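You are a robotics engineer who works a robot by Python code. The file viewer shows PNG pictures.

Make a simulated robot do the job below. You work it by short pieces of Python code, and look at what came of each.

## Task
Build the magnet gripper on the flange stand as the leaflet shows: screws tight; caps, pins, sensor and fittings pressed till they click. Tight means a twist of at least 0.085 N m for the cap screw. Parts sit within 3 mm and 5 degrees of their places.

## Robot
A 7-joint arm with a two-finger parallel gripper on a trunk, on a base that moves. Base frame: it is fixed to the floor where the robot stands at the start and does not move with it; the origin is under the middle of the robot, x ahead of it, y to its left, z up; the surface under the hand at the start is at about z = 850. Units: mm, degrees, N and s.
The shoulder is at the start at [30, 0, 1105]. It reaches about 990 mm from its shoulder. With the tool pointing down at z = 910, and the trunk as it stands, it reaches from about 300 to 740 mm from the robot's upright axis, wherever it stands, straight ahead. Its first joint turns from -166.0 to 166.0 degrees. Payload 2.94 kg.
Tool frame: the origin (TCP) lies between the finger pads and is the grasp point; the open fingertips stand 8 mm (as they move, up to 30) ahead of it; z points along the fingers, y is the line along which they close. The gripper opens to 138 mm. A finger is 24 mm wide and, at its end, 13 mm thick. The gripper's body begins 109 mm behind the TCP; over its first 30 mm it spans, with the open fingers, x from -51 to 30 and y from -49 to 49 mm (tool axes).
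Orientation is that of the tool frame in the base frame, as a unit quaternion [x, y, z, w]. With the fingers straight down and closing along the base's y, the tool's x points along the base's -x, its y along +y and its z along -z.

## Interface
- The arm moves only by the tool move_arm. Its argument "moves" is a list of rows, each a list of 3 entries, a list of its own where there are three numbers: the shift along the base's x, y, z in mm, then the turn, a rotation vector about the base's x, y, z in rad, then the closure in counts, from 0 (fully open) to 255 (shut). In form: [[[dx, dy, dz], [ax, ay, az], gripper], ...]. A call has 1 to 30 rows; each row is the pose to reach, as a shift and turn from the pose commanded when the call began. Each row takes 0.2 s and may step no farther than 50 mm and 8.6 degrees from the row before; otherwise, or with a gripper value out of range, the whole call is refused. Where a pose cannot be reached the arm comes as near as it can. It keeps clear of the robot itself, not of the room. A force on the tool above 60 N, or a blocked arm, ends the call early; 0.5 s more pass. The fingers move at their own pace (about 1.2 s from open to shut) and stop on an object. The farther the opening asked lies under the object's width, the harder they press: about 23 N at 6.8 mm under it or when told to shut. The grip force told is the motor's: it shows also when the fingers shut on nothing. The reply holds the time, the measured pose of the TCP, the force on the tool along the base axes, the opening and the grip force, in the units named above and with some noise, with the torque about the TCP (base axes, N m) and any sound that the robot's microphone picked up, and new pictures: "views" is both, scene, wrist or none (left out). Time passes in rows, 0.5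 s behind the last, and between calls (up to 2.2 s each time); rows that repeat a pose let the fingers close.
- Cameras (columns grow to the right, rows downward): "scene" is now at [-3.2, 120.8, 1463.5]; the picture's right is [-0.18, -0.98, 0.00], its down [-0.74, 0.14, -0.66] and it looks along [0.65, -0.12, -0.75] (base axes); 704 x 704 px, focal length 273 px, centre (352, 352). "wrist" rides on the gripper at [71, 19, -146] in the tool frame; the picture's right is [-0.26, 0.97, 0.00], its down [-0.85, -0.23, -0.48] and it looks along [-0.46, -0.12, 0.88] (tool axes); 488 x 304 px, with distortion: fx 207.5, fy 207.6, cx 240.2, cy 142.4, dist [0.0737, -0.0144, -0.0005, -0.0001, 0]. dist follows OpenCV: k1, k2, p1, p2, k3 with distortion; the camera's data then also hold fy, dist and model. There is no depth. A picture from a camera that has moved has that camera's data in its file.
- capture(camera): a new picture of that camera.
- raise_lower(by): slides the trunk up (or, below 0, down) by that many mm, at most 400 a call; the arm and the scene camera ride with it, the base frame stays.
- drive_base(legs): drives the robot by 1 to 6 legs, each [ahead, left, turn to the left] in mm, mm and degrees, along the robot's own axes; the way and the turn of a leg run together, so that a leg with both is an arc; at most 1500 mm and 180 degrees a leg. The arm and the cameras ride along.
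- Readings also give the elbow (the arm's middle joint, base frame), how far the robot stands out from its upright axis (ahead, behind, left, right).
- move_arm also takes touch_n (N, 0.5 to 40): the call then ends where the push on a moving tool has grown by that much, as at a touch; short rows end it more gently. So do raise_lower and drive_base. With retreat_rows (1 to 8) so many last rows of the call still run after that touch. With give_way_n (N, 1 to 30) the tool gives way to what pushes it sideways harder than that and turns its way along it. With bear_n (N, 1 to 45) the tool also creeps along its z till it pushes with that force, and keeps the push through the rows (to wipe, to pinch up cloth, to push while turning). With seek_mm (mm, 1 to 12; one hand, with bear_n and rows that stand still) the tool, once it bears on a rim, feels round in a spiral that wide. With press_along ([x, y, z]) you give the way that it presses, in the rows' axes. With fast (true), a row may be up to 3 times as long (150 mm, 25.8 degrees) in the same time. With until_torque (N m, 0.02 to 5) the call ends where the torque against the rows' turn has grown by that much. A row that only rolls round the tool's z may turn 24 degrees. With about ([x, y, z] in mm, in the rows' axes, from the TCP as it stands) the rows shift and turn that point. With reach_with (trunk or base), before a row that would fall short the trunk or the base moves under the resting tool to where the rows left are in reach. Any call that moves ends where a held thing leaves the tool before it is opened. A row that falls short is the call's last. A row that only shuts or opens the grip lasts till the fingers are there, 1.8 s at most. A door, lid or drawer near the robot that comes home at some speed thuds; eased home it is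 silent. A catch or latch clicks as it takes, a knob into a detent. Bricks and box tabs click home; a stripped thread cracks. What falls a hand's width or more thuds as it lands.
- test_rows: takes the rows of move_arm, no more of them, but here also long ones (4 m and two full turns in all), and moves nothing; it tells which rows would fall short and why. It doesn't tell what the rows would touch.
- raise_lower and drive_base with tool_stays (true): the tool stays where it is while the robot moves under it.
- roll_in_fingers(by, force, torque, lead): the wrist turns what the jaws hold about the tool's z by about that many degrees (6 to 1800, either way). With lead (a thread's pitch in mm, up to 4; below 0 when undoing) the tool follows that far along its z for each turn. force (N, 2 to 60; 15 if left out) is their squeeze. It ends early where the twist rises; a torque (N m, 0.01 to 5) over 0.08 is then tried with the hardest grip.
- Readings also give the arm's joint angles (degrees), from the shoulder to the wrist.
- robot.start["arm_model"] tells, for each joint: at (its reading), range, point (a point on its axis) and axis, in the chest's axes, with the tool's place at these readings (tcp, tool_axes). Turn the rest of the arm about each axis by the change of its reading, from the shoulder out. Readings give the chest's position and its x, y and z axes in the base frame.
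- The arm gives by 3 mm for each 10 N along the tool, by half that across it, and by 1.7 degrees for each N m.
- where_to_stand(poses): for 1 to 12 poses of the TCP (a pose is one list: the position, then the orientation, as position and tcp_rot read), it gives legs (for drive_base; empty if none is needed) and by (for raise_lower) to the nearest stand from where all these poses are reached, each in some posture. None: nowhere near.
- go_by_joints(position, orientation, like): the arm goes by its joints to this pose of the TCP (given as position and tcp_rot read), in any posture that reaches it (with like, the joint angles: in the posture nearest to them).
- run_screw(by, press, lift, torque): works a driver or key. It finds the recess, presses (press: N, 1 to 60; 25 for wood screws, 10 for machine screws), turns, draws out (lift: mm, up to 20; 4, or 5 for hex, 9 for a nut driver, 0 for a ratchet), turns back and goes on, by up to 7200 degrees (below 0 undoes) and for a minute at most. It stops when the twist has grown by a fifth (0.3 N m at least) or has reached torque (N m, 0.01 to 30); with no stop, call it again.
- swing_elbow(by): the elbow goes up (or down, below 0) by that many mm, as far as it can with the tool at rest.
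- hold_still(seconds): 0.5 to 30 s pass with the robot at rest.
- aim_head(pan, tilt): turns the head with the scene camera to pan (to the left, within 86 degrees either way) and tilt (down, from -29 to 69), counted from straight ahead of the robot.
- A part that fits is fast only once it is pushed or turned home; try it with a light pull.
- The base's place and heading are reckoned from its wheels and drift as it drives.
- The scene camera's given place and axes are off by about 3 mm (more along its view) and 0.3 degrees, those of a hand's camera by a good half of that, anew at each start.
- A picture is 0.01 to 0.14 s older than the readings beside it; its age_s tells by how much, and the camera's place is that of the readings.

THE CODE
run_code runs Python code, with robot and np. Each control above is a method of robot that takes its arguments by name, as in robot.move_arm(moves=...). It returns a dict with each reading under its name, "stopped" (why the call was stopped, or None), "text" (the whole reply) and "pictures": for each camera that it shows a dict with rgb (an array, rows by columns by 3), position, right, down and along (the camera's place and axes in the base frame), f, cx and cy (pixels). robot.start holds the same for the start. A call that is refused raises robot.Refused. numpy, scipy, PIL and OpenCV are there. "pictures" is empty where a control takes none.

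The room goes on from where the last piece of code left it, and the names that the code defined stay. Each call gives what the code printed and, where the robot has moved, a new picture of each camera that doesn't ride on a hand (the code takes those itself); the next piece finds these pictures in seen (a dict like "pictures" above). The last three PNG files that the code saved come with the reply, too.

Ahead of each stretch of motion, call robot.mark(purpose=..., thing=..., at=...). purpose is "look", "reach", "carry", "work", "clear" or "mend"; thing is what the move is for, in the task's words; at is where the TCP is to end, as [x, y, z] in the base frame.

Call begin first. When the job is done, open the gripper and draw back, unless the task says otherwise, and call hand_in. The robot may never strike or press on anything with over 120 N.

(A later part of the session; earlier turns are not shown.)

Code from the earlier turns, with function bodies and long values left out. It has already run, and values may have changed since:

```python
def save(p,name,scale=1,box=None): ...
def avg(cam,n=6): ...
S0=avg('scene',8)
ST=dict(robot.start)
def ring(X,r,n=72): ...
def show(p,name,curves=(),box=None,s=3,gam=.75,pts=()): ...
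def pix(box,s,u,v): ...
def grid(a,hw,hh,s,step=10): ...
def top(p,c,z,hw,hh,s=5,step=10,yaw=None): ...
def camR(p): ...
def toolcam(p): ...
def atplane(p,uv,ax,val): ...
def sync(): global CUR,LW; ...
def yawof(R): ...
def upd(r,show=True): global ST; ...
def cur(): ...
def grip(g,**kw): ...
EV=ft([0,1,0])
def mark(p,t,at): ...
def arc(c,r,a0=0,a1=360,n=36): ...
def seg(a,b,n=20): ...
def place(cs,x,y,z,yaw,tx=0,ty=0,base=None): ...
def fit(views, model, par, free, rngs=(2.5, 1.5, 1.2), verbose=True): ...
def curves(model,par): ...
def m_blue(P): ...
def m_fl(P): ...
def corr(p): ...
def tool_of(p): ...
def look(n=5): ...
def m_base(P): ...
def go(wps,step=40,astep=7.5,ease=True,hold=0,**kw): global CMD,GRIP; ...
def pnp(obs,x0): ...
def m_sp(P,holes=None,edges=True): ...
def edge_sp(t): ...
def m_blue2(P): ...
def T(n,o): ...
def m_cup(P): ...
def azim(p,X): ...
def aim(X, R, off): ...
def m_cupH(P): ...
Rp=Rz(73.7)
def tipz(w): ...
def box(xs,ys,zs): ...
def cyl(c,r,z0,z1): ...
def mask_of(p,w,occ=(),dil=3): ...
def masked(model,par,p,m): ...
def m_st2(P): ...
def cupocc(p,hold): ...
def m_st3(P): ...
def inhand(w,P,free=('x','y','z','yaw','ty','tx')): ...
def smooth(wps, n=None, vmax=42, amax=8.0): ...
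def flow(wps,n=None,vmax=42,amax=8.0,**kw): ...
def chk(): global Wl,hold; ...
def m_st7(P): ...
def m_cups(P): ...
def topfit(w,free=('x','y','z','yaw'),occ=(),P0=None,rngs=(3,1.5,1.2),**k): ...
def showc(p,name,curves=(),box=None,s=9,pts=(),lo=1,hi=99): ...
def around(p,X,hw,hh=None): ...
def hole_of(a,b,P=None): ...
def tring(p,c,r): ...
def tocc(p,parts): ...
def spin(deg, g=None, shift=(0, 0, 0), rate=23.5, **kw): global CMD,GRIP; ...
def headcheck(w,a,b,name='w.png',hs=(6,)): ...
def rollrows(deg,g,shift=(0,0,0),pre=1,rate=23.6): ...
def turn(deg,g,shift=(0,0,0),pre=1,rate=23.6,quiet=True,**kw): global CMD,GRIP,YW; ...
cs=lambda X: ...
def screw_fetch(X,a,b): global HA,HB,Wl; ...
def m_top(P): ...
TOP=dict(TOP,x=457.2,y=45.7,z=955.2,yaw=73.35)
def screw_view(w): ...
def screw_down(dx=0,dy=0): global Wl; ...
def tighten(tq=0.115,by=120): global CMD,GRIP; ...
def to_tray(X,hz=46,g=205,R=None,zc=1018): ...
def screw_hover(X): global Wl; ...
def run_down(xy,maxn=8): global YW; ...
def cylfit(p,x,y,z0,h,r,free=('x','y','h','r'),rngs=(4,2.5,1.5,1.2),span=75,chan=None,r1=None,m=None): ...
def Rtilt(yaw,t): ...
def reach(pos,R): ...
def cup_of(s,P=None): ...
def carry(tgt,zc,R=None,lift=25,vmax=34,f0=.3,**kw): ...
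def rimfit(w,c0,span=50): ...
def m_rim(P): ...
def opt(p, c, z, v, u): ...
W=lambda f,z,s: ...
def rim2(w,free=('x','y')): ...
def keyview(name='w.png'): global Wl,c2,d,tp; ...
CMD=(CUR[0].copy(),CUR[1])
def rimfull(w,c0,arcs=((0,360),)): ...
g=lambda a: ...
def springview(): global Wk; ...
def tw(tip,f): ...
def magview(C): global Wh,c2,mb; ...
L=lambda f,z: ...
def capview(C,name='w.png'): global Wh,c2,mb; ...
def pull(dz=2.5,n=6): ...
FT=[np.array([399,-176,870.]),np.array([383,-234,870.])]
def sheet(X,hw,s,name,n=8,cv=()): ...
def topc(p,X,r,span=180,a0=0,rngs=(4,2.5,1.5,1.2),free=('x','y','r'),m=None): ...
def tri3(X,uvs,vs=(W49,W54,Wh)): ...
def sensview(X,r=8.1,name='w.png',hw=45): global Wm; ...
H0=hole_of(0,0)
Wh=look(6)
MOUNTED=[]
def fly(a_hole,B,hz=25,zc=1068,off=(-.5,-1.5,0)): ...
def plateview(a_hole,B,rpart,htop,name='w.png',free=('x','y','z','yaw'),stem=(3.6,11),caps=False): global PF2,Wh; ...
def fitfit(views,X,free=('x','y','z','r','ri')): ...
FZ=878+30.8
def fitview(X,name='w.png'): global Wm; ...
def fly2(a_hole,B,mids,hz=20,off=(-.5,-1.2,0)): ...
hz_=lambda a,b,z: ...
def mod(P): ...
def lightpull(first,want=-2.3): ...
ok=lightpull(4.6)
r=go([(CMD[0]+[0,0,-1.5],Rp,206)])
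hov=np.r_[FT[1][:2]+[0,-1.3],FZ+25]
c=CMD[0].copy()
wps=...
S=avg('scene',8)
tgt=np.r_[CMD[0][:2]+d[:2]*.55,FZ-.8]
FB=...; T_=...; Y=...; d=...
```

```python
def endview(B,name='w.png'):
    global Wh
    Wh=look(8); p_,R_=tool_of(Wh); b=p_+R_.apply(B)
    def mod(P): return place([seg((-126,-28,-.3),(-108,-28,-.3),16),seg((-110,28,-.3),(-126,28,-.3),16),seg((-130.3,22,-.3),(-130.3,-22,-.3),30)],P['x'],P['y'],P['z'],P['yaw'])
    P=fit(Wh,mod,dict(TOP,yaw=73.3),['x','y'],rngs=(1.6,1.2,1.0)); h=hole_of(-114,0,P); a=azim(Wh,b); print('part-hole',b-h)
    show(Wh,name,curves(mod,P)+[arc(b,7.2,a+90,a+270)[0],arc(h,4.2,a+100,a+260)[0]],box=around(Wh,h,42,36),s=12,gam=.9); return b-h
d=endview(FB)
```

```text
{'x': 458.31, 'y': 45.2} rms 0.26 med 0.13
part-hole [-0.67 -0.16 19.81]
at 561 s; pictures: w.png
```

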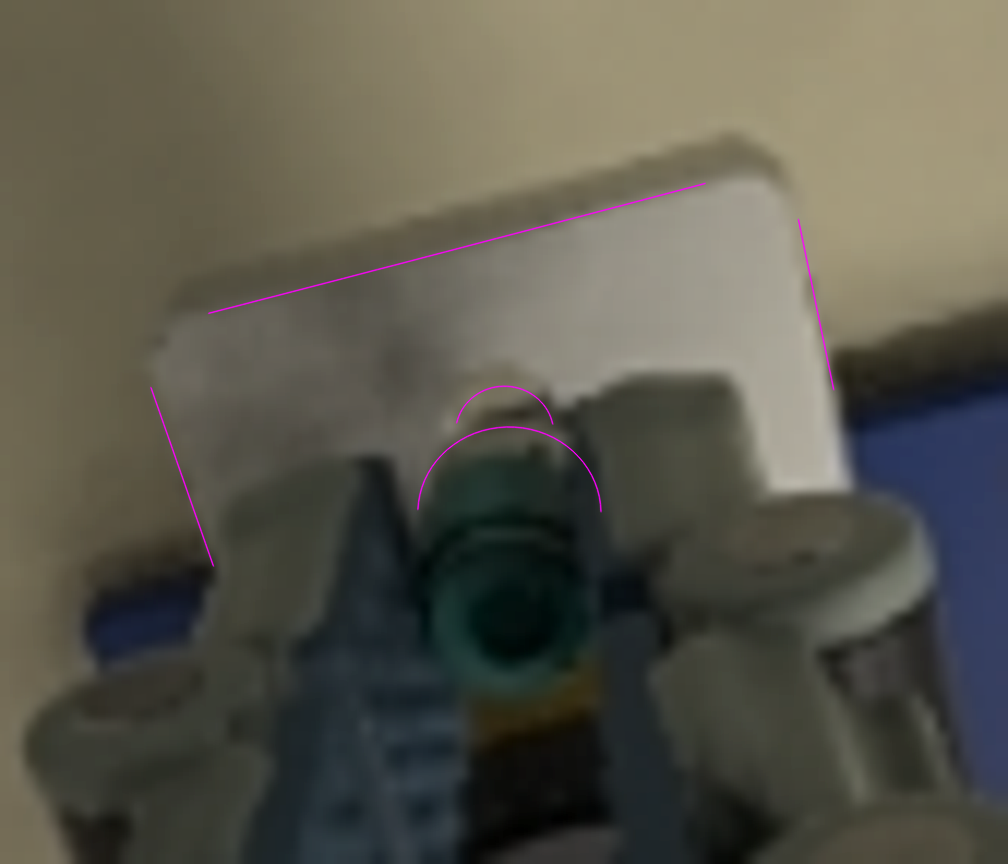

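```python
c=CMD[0].copy(); mark('work','fitting',c-[0,0,20])
r=go([(c+[.2,-.2,-z],) for z in (3.5,7)],ease=False,touch_n=4)
d=endview(FB)+.9*EV; print(d)
if np.linalg.norm(d[:2])<1.2:
    c=CMD[0].copy()
    r=go([(c+[-d[0]*.5,-d[1]*.5,-z],) for z in (1.5,3,5,7.5,10)],ease=False,touch_n=4)
    d=endview(FB)
```

```text
t 562.3 P [ 426.12  -63.01 1008.12] yaw 73.86 zaxis [0.01 0.01] (read [425.3, -63.1, 1008.5] ) F [0.0, 0.4, -0.3] T [-0.01, -0.01, 0.03] w 13.9 22.6 J [-105.1, -45.9, -88.4, 115.6, -48.4, 73.5, -38.7] stopped: None
   stops so far 2
   err [1.72 1.71 1.8 ] [ 0.01 -0.01  0.16]
{'x': 458.67, 'y': 45.65} rms 0.26 med 0.19
part-hole [ 0.16  0.33 14.8 ]
[ 0.41  1.2  14.8 ]
at 562 s; pictures: scene, w.png
```

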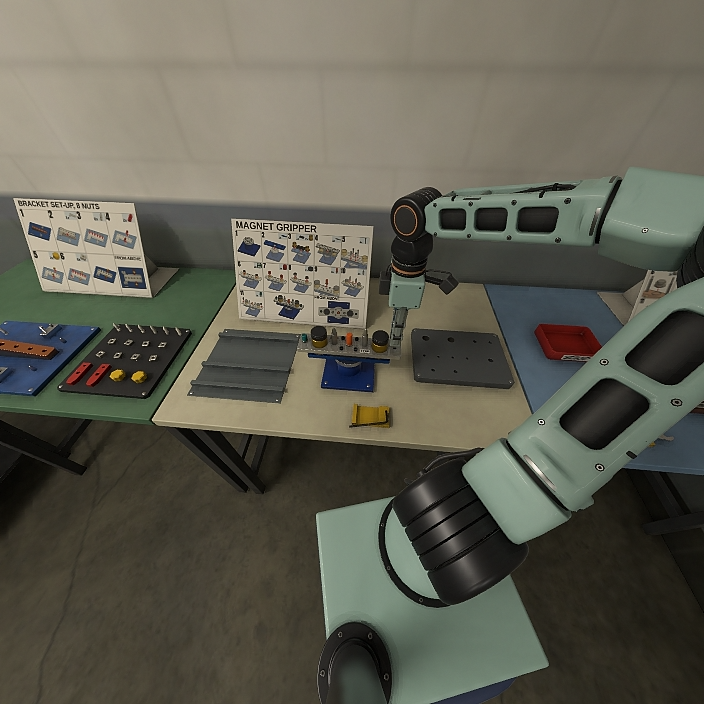

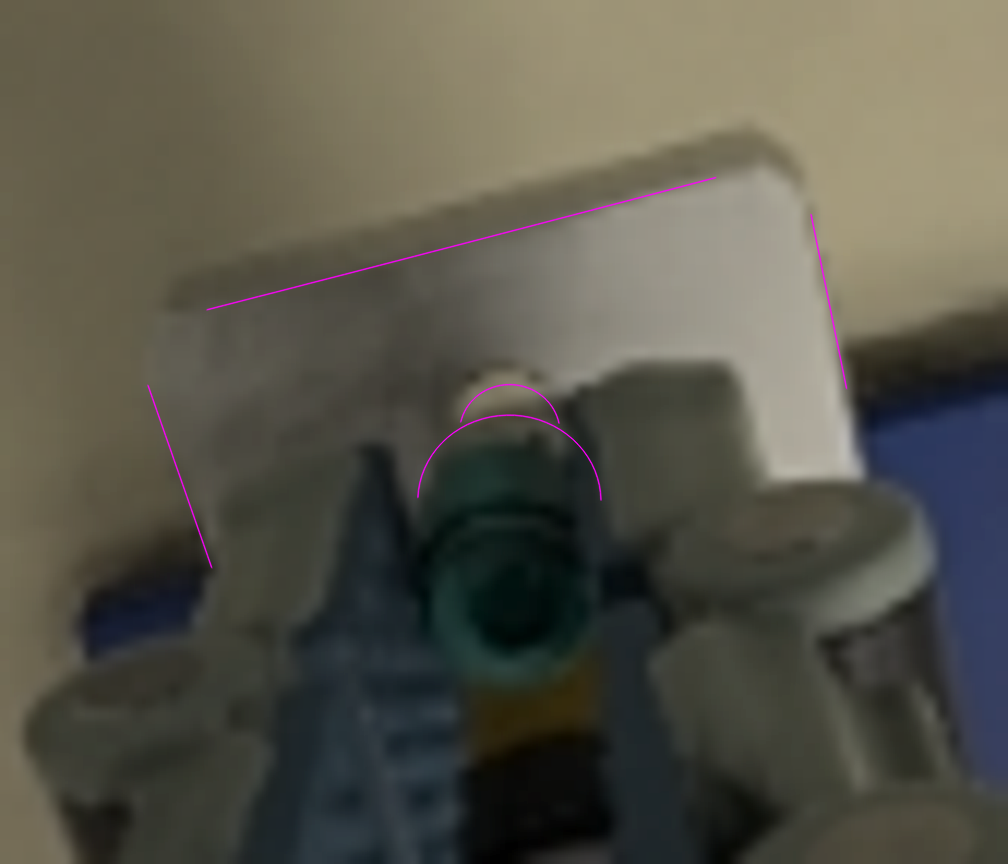

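```python
c=CMD[0].copy()
r=go([(c+[-.3,-.8,-z],) for z in (1.5,3,5,7.5,10,12)],ease=False,touch_n=4)
d=endview(FB)
if not r['stopped'] and d[2]<5:
    c=CMD[0].copy()
    r=go([(c+[0,0,-z],) for z in np.linspace(0,d[2]+5.5,5)[1:]],ease=False,touch_n=13)
    d=endview(FB)
```

```text
t 563.8 P [425.36 -63.3  997.58] yaw 73.70 zaxis [0.16 0.25] (read [425.4, -64.8, 996.4] ) F [-0.5, 0.9, 1.3] T [0.06, -0.03, 0.0] w 13.9 22.4 J [-105.5, -46.4, -89.6, 116.4, -49.3, 72.2, -38.3] stopped: None
   stops so far 2
   err [1.27 2.21 3.26] [ 0.25 -0.16 -0.  ]
{'x': 458.73, 'y': 46.82} rms 0.27 med 0.13
part-hole [-0.56 -0.97  4.26]
t 565.1 P [424.58 -63.97 993.38] yaw 73.76 zaxis [0.11 0.09] (read [425.5, -64.4, 995.1] ) F [1.0, 0.5, 0.0] T [0.02, -0.07, 0.02] w 13.9 22.5 J [-105.8, -46.4, -90.1, 116.6, -49.6, 71.8, -38.1] stopped: stopped in row 4: the force on the tool changed by as much as was asked; the commanded pose now lies on the row's line, as far along as the tool got
   heard snap
   stops so far 2
   stopped in row 4 the force on the tool changed by as much as was asked; the commanded pose now lies on the row's line, as far along as the tool got
   err [0.48 1.55 0.  ] [ 0.09 -0.11  0.06]
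{'x': 457.32, 'y': 45.53} rms 0.25 med 0.14
part-hole [ 0.03 -0.44  0.06]
at 565 s; pictures: scene, w.png
```

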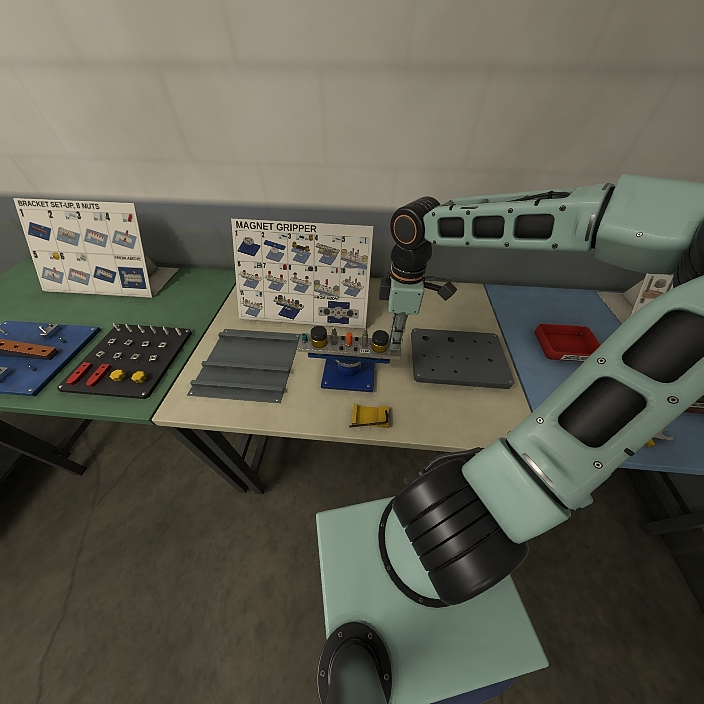

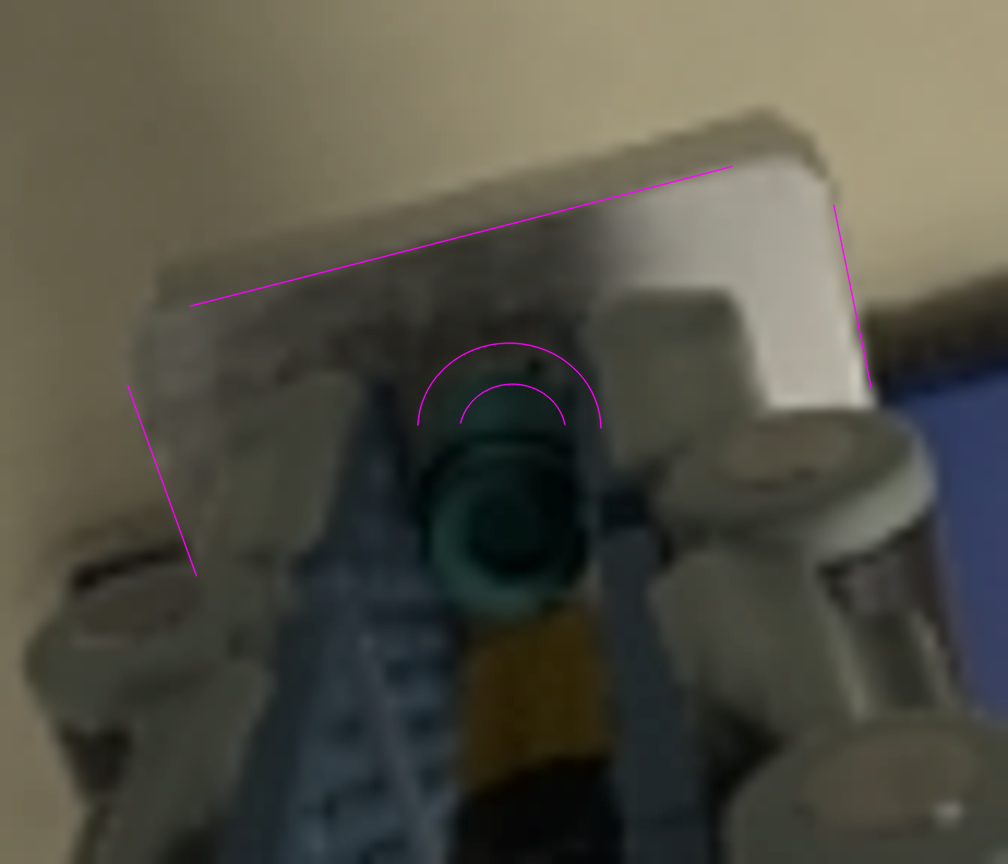

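```python
ok=lightpull(1.2); print(ok)
```

```text
t 566.0 P [424.53 -64.11 993.46] yaw 73.79 zaxis [0.23 0.19] (read [425.4, -64.4, 995.1] ) F [2.3, 2.4, -2.3] T [0.01, -0.07, 0.03] w 13.9 22.7 J [-105.5, -46.4, -90.0, 116.8, -49.6, 71.6, -38.2] stopped: None
   mean force [2.11, 2.03, -2.63]
   stops so far 2
   err [ 0.44  1.4  -1.12] [ 0.19 -0.23  0.09]
True
at 566 s; pictures: scene
```

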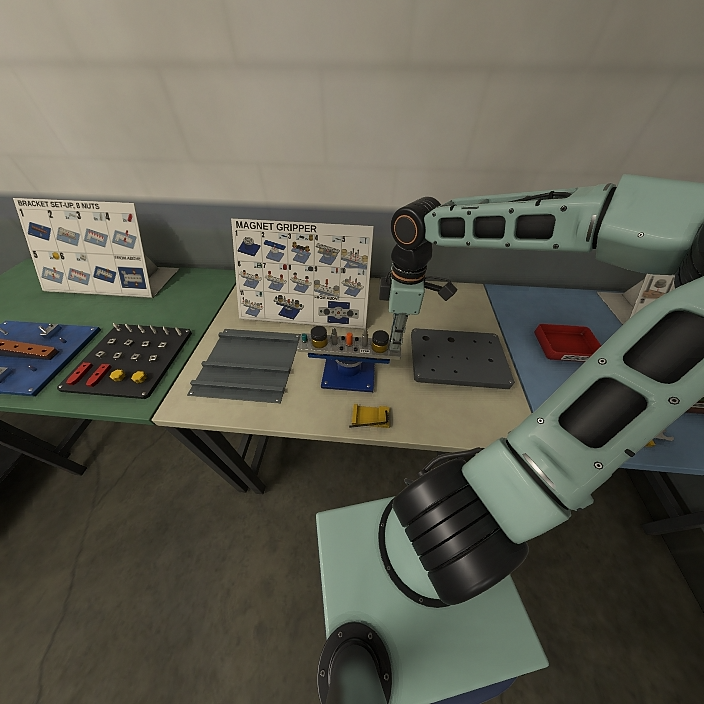

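```python
end=hz_(-90,60,1115)
mark('clear','fitting',end); r=go([(CMD[0]+[0,0,-1.2],Rp,206)])
assert 'pop' not in r['text']
c=CMD[0].copy()
r=flow([(c+[0,0,28],Rp,206),(c+[-4,0,58],Rp,170),(hz_(-100,40,1098),Rp,60),(end,Rp,0)],vmax=30,hold=2)
Wf=look(10); show(Wf,'w.png',s=3)
S=avg('scene',14); show(S,'s.png',box=(225,210,415,400),s=6)
```

```text
t 566.7 P [424.57 -63.85 993.75] yaw 73.89 zaxis [0.29 0.14] (read [425.2, -65.9, 993.2] ) F [-0.2, 0.6, -0.2] T [0.01, 0.0, 0.04] w 26.9 0.1 J [-105.5, -46.5, -90.0, 116.7, -49.7, 71.6, -38.3] stopped: None
   stops so far 2
   err [0.47 1.66 0.37] [ 0.14 -0.29  0.19]
t 568.8 P [ 374.44  -24.56 1114.83] yaw 73.78 zaxis [-0.01 -0.15] (read [374.6, -24.5, 1114.9] ) F [0.1, 0.5, 0.1] T [0.0, 0.01, 0.01] w 137.9 0.1 J [-94.7, -39.2, -68.1, 113.7, -36.1, 84.6, -37.7] stopped: None
   mean force [-0.32, 0.2, -0.01]
   stops so far 2
   err [ 0.51 -1.23 -0.17] [-0.15  0.01  0.08]
at 569 s; pictures: scene, w.png, s.png
```

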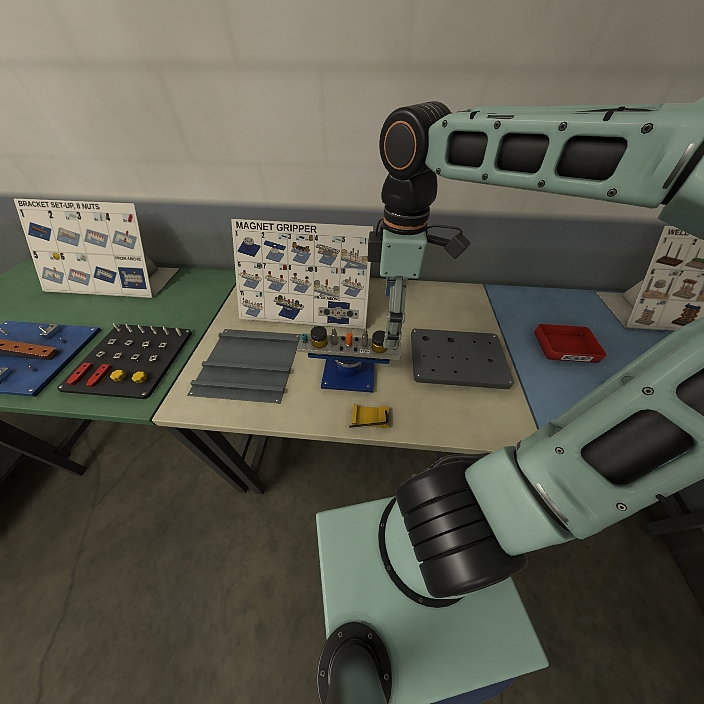

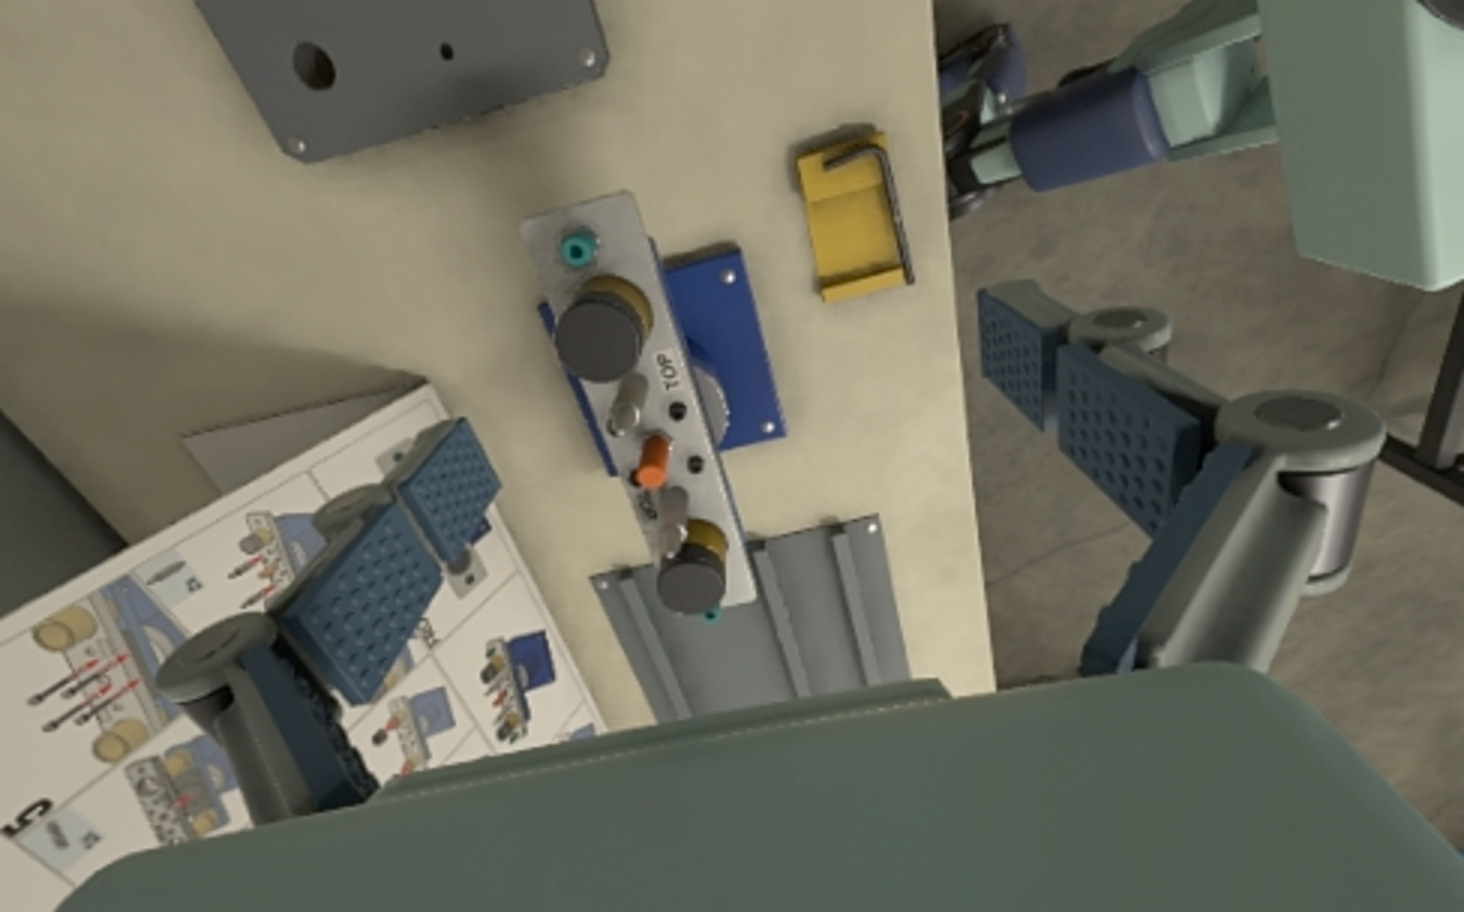

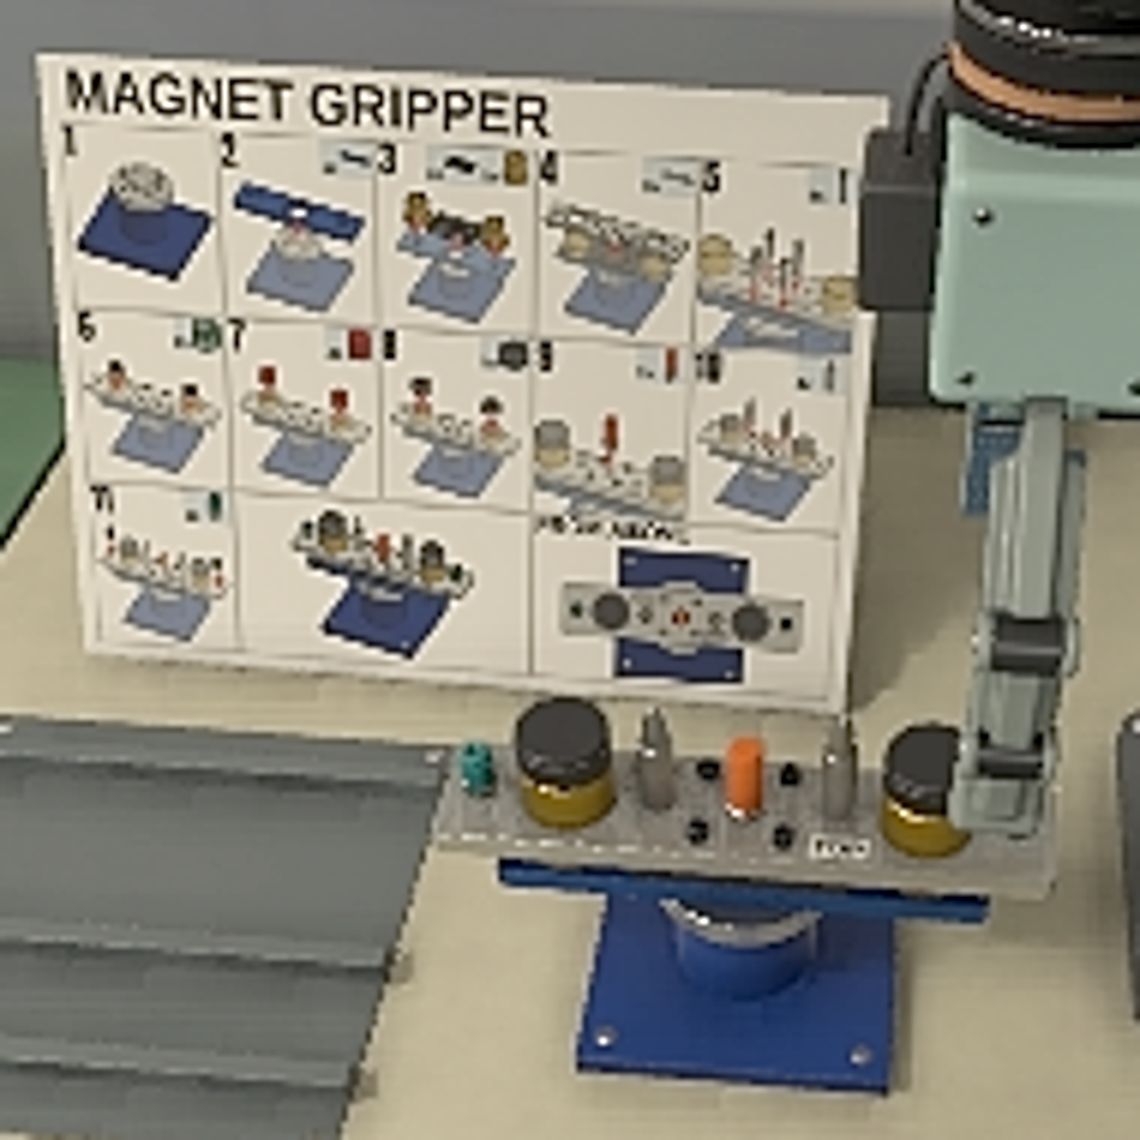

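```python
def mod(P): return place([arc((-76,0,37.9),19.3,n=40),arc((76,0,37.9),19.3,-100,100,n=24),seg((120,28,-.3),(-124,28,-.3),50),arc((-17.68,17.68,3),4.85,n=14),arc((17.68,17.68,3),4.85,n=14)],P['x'],P['y'],P['z'],P['yaw'])
P=fit(Wf,mod,dict(TOP),['x','y','z','yaw'],rngs=(3,1.5,1.2))
cv=[ring(hole_of(a,0,P)+[0,0,h],r_) for a,h,r_ in ((0,35,7),(38,36,7.2),(-38,36,7.2),(38,53.5,1),(-38,53.5,1),(76,37.9,19.3),(-76,37.9,19.3),(114,21.6,6.3),(-114,21.6,6.3))]
show(Wf,'w.png',cv,box=(160,55,275,215),s=7,gam=.75)
save(np.vstack([show(S0,None,box=(0,185,704,470),s=2),show(S,None,box=(0,185,704,470),s=2)]),'s.png')
```

```text
{'x': 456.17, 'y': 42.62, 'z': 956.76, 'yaw': 73.45} rms 0.43 med 0.30
at 569 s; pictures: w.png, s.png
```

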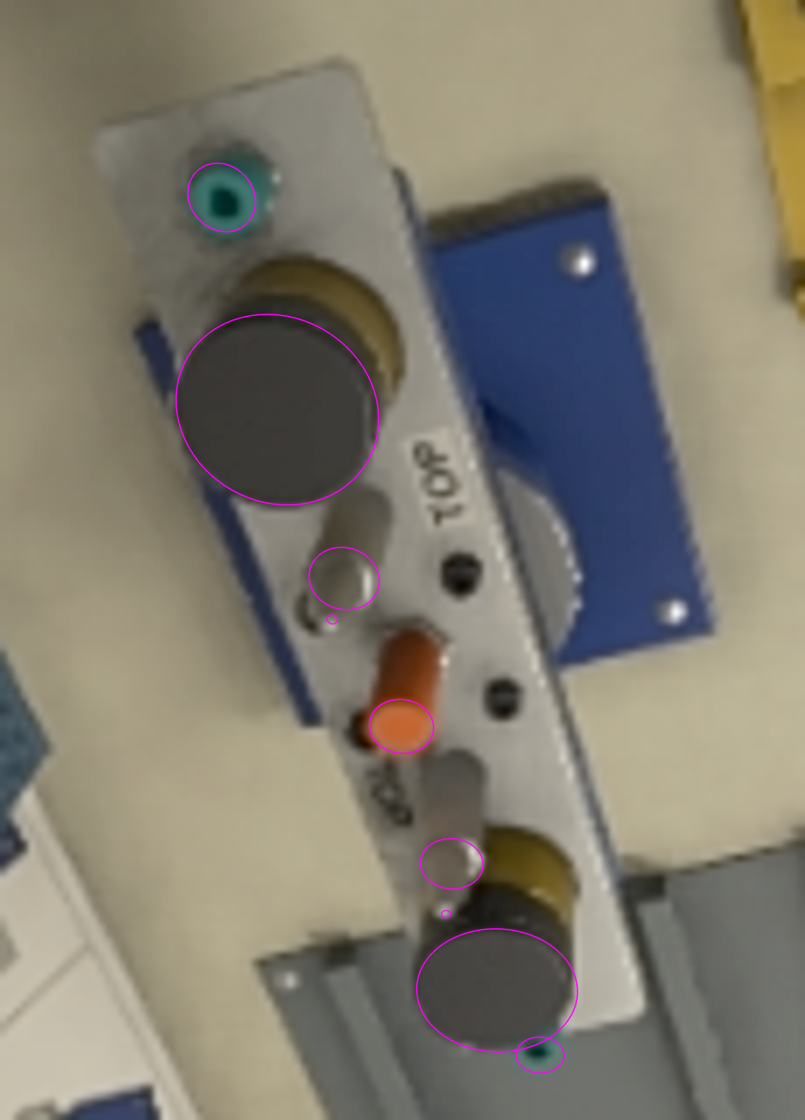

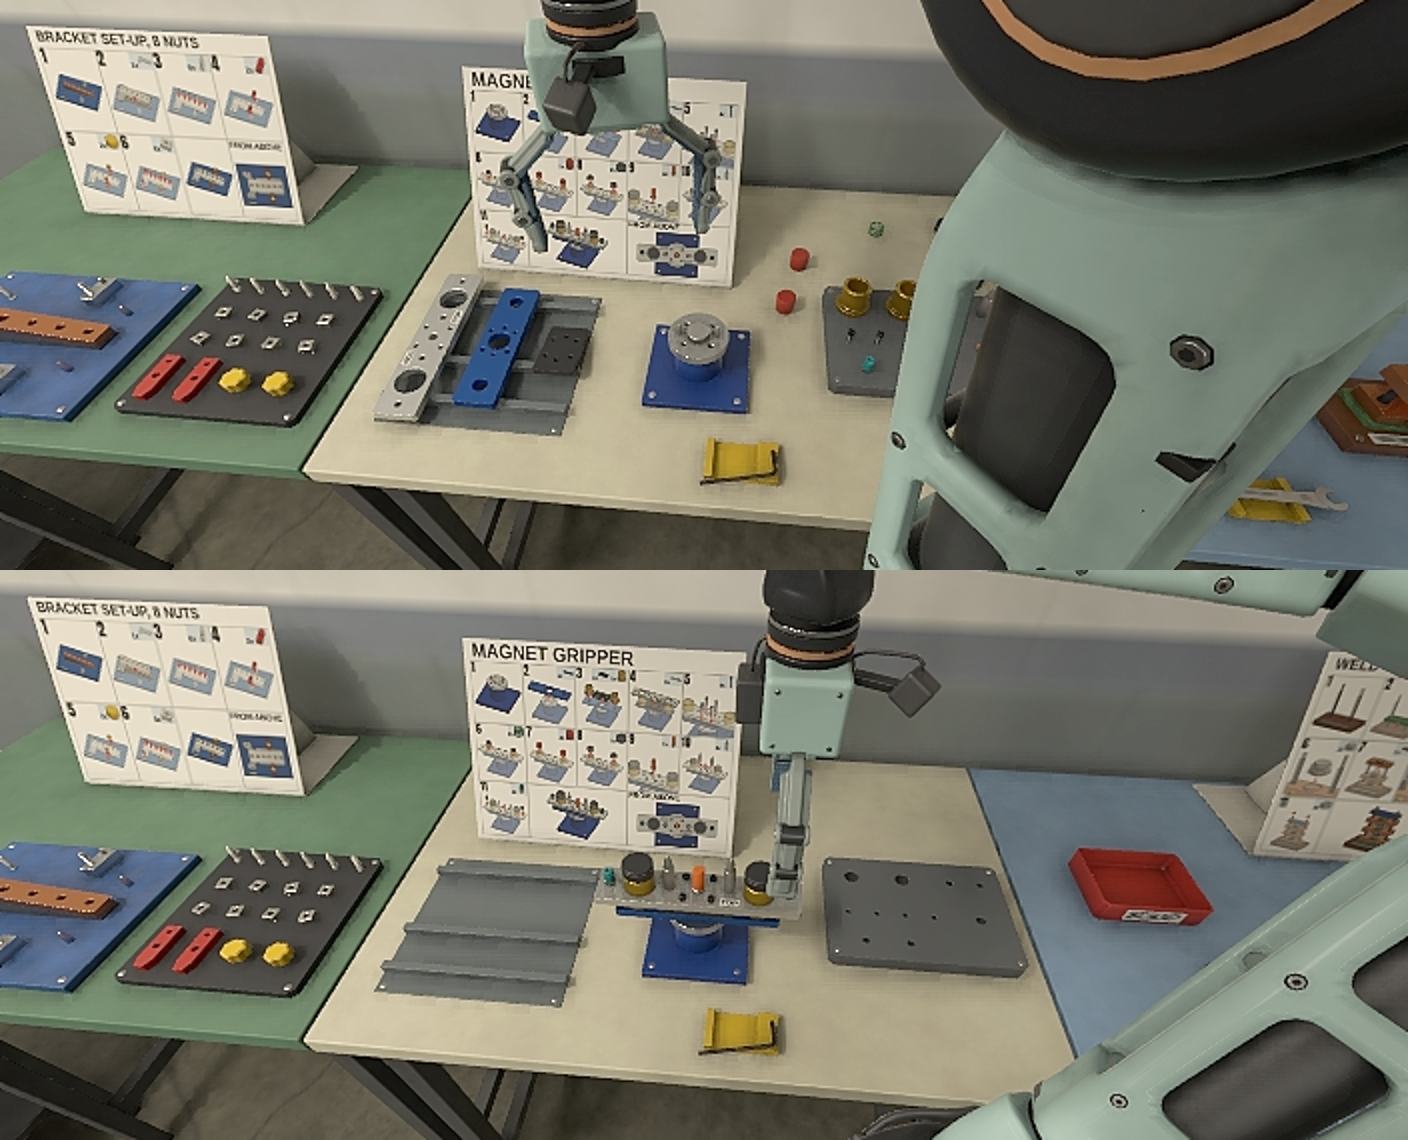

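Request:
hand_in()

```text
Handed in.
```

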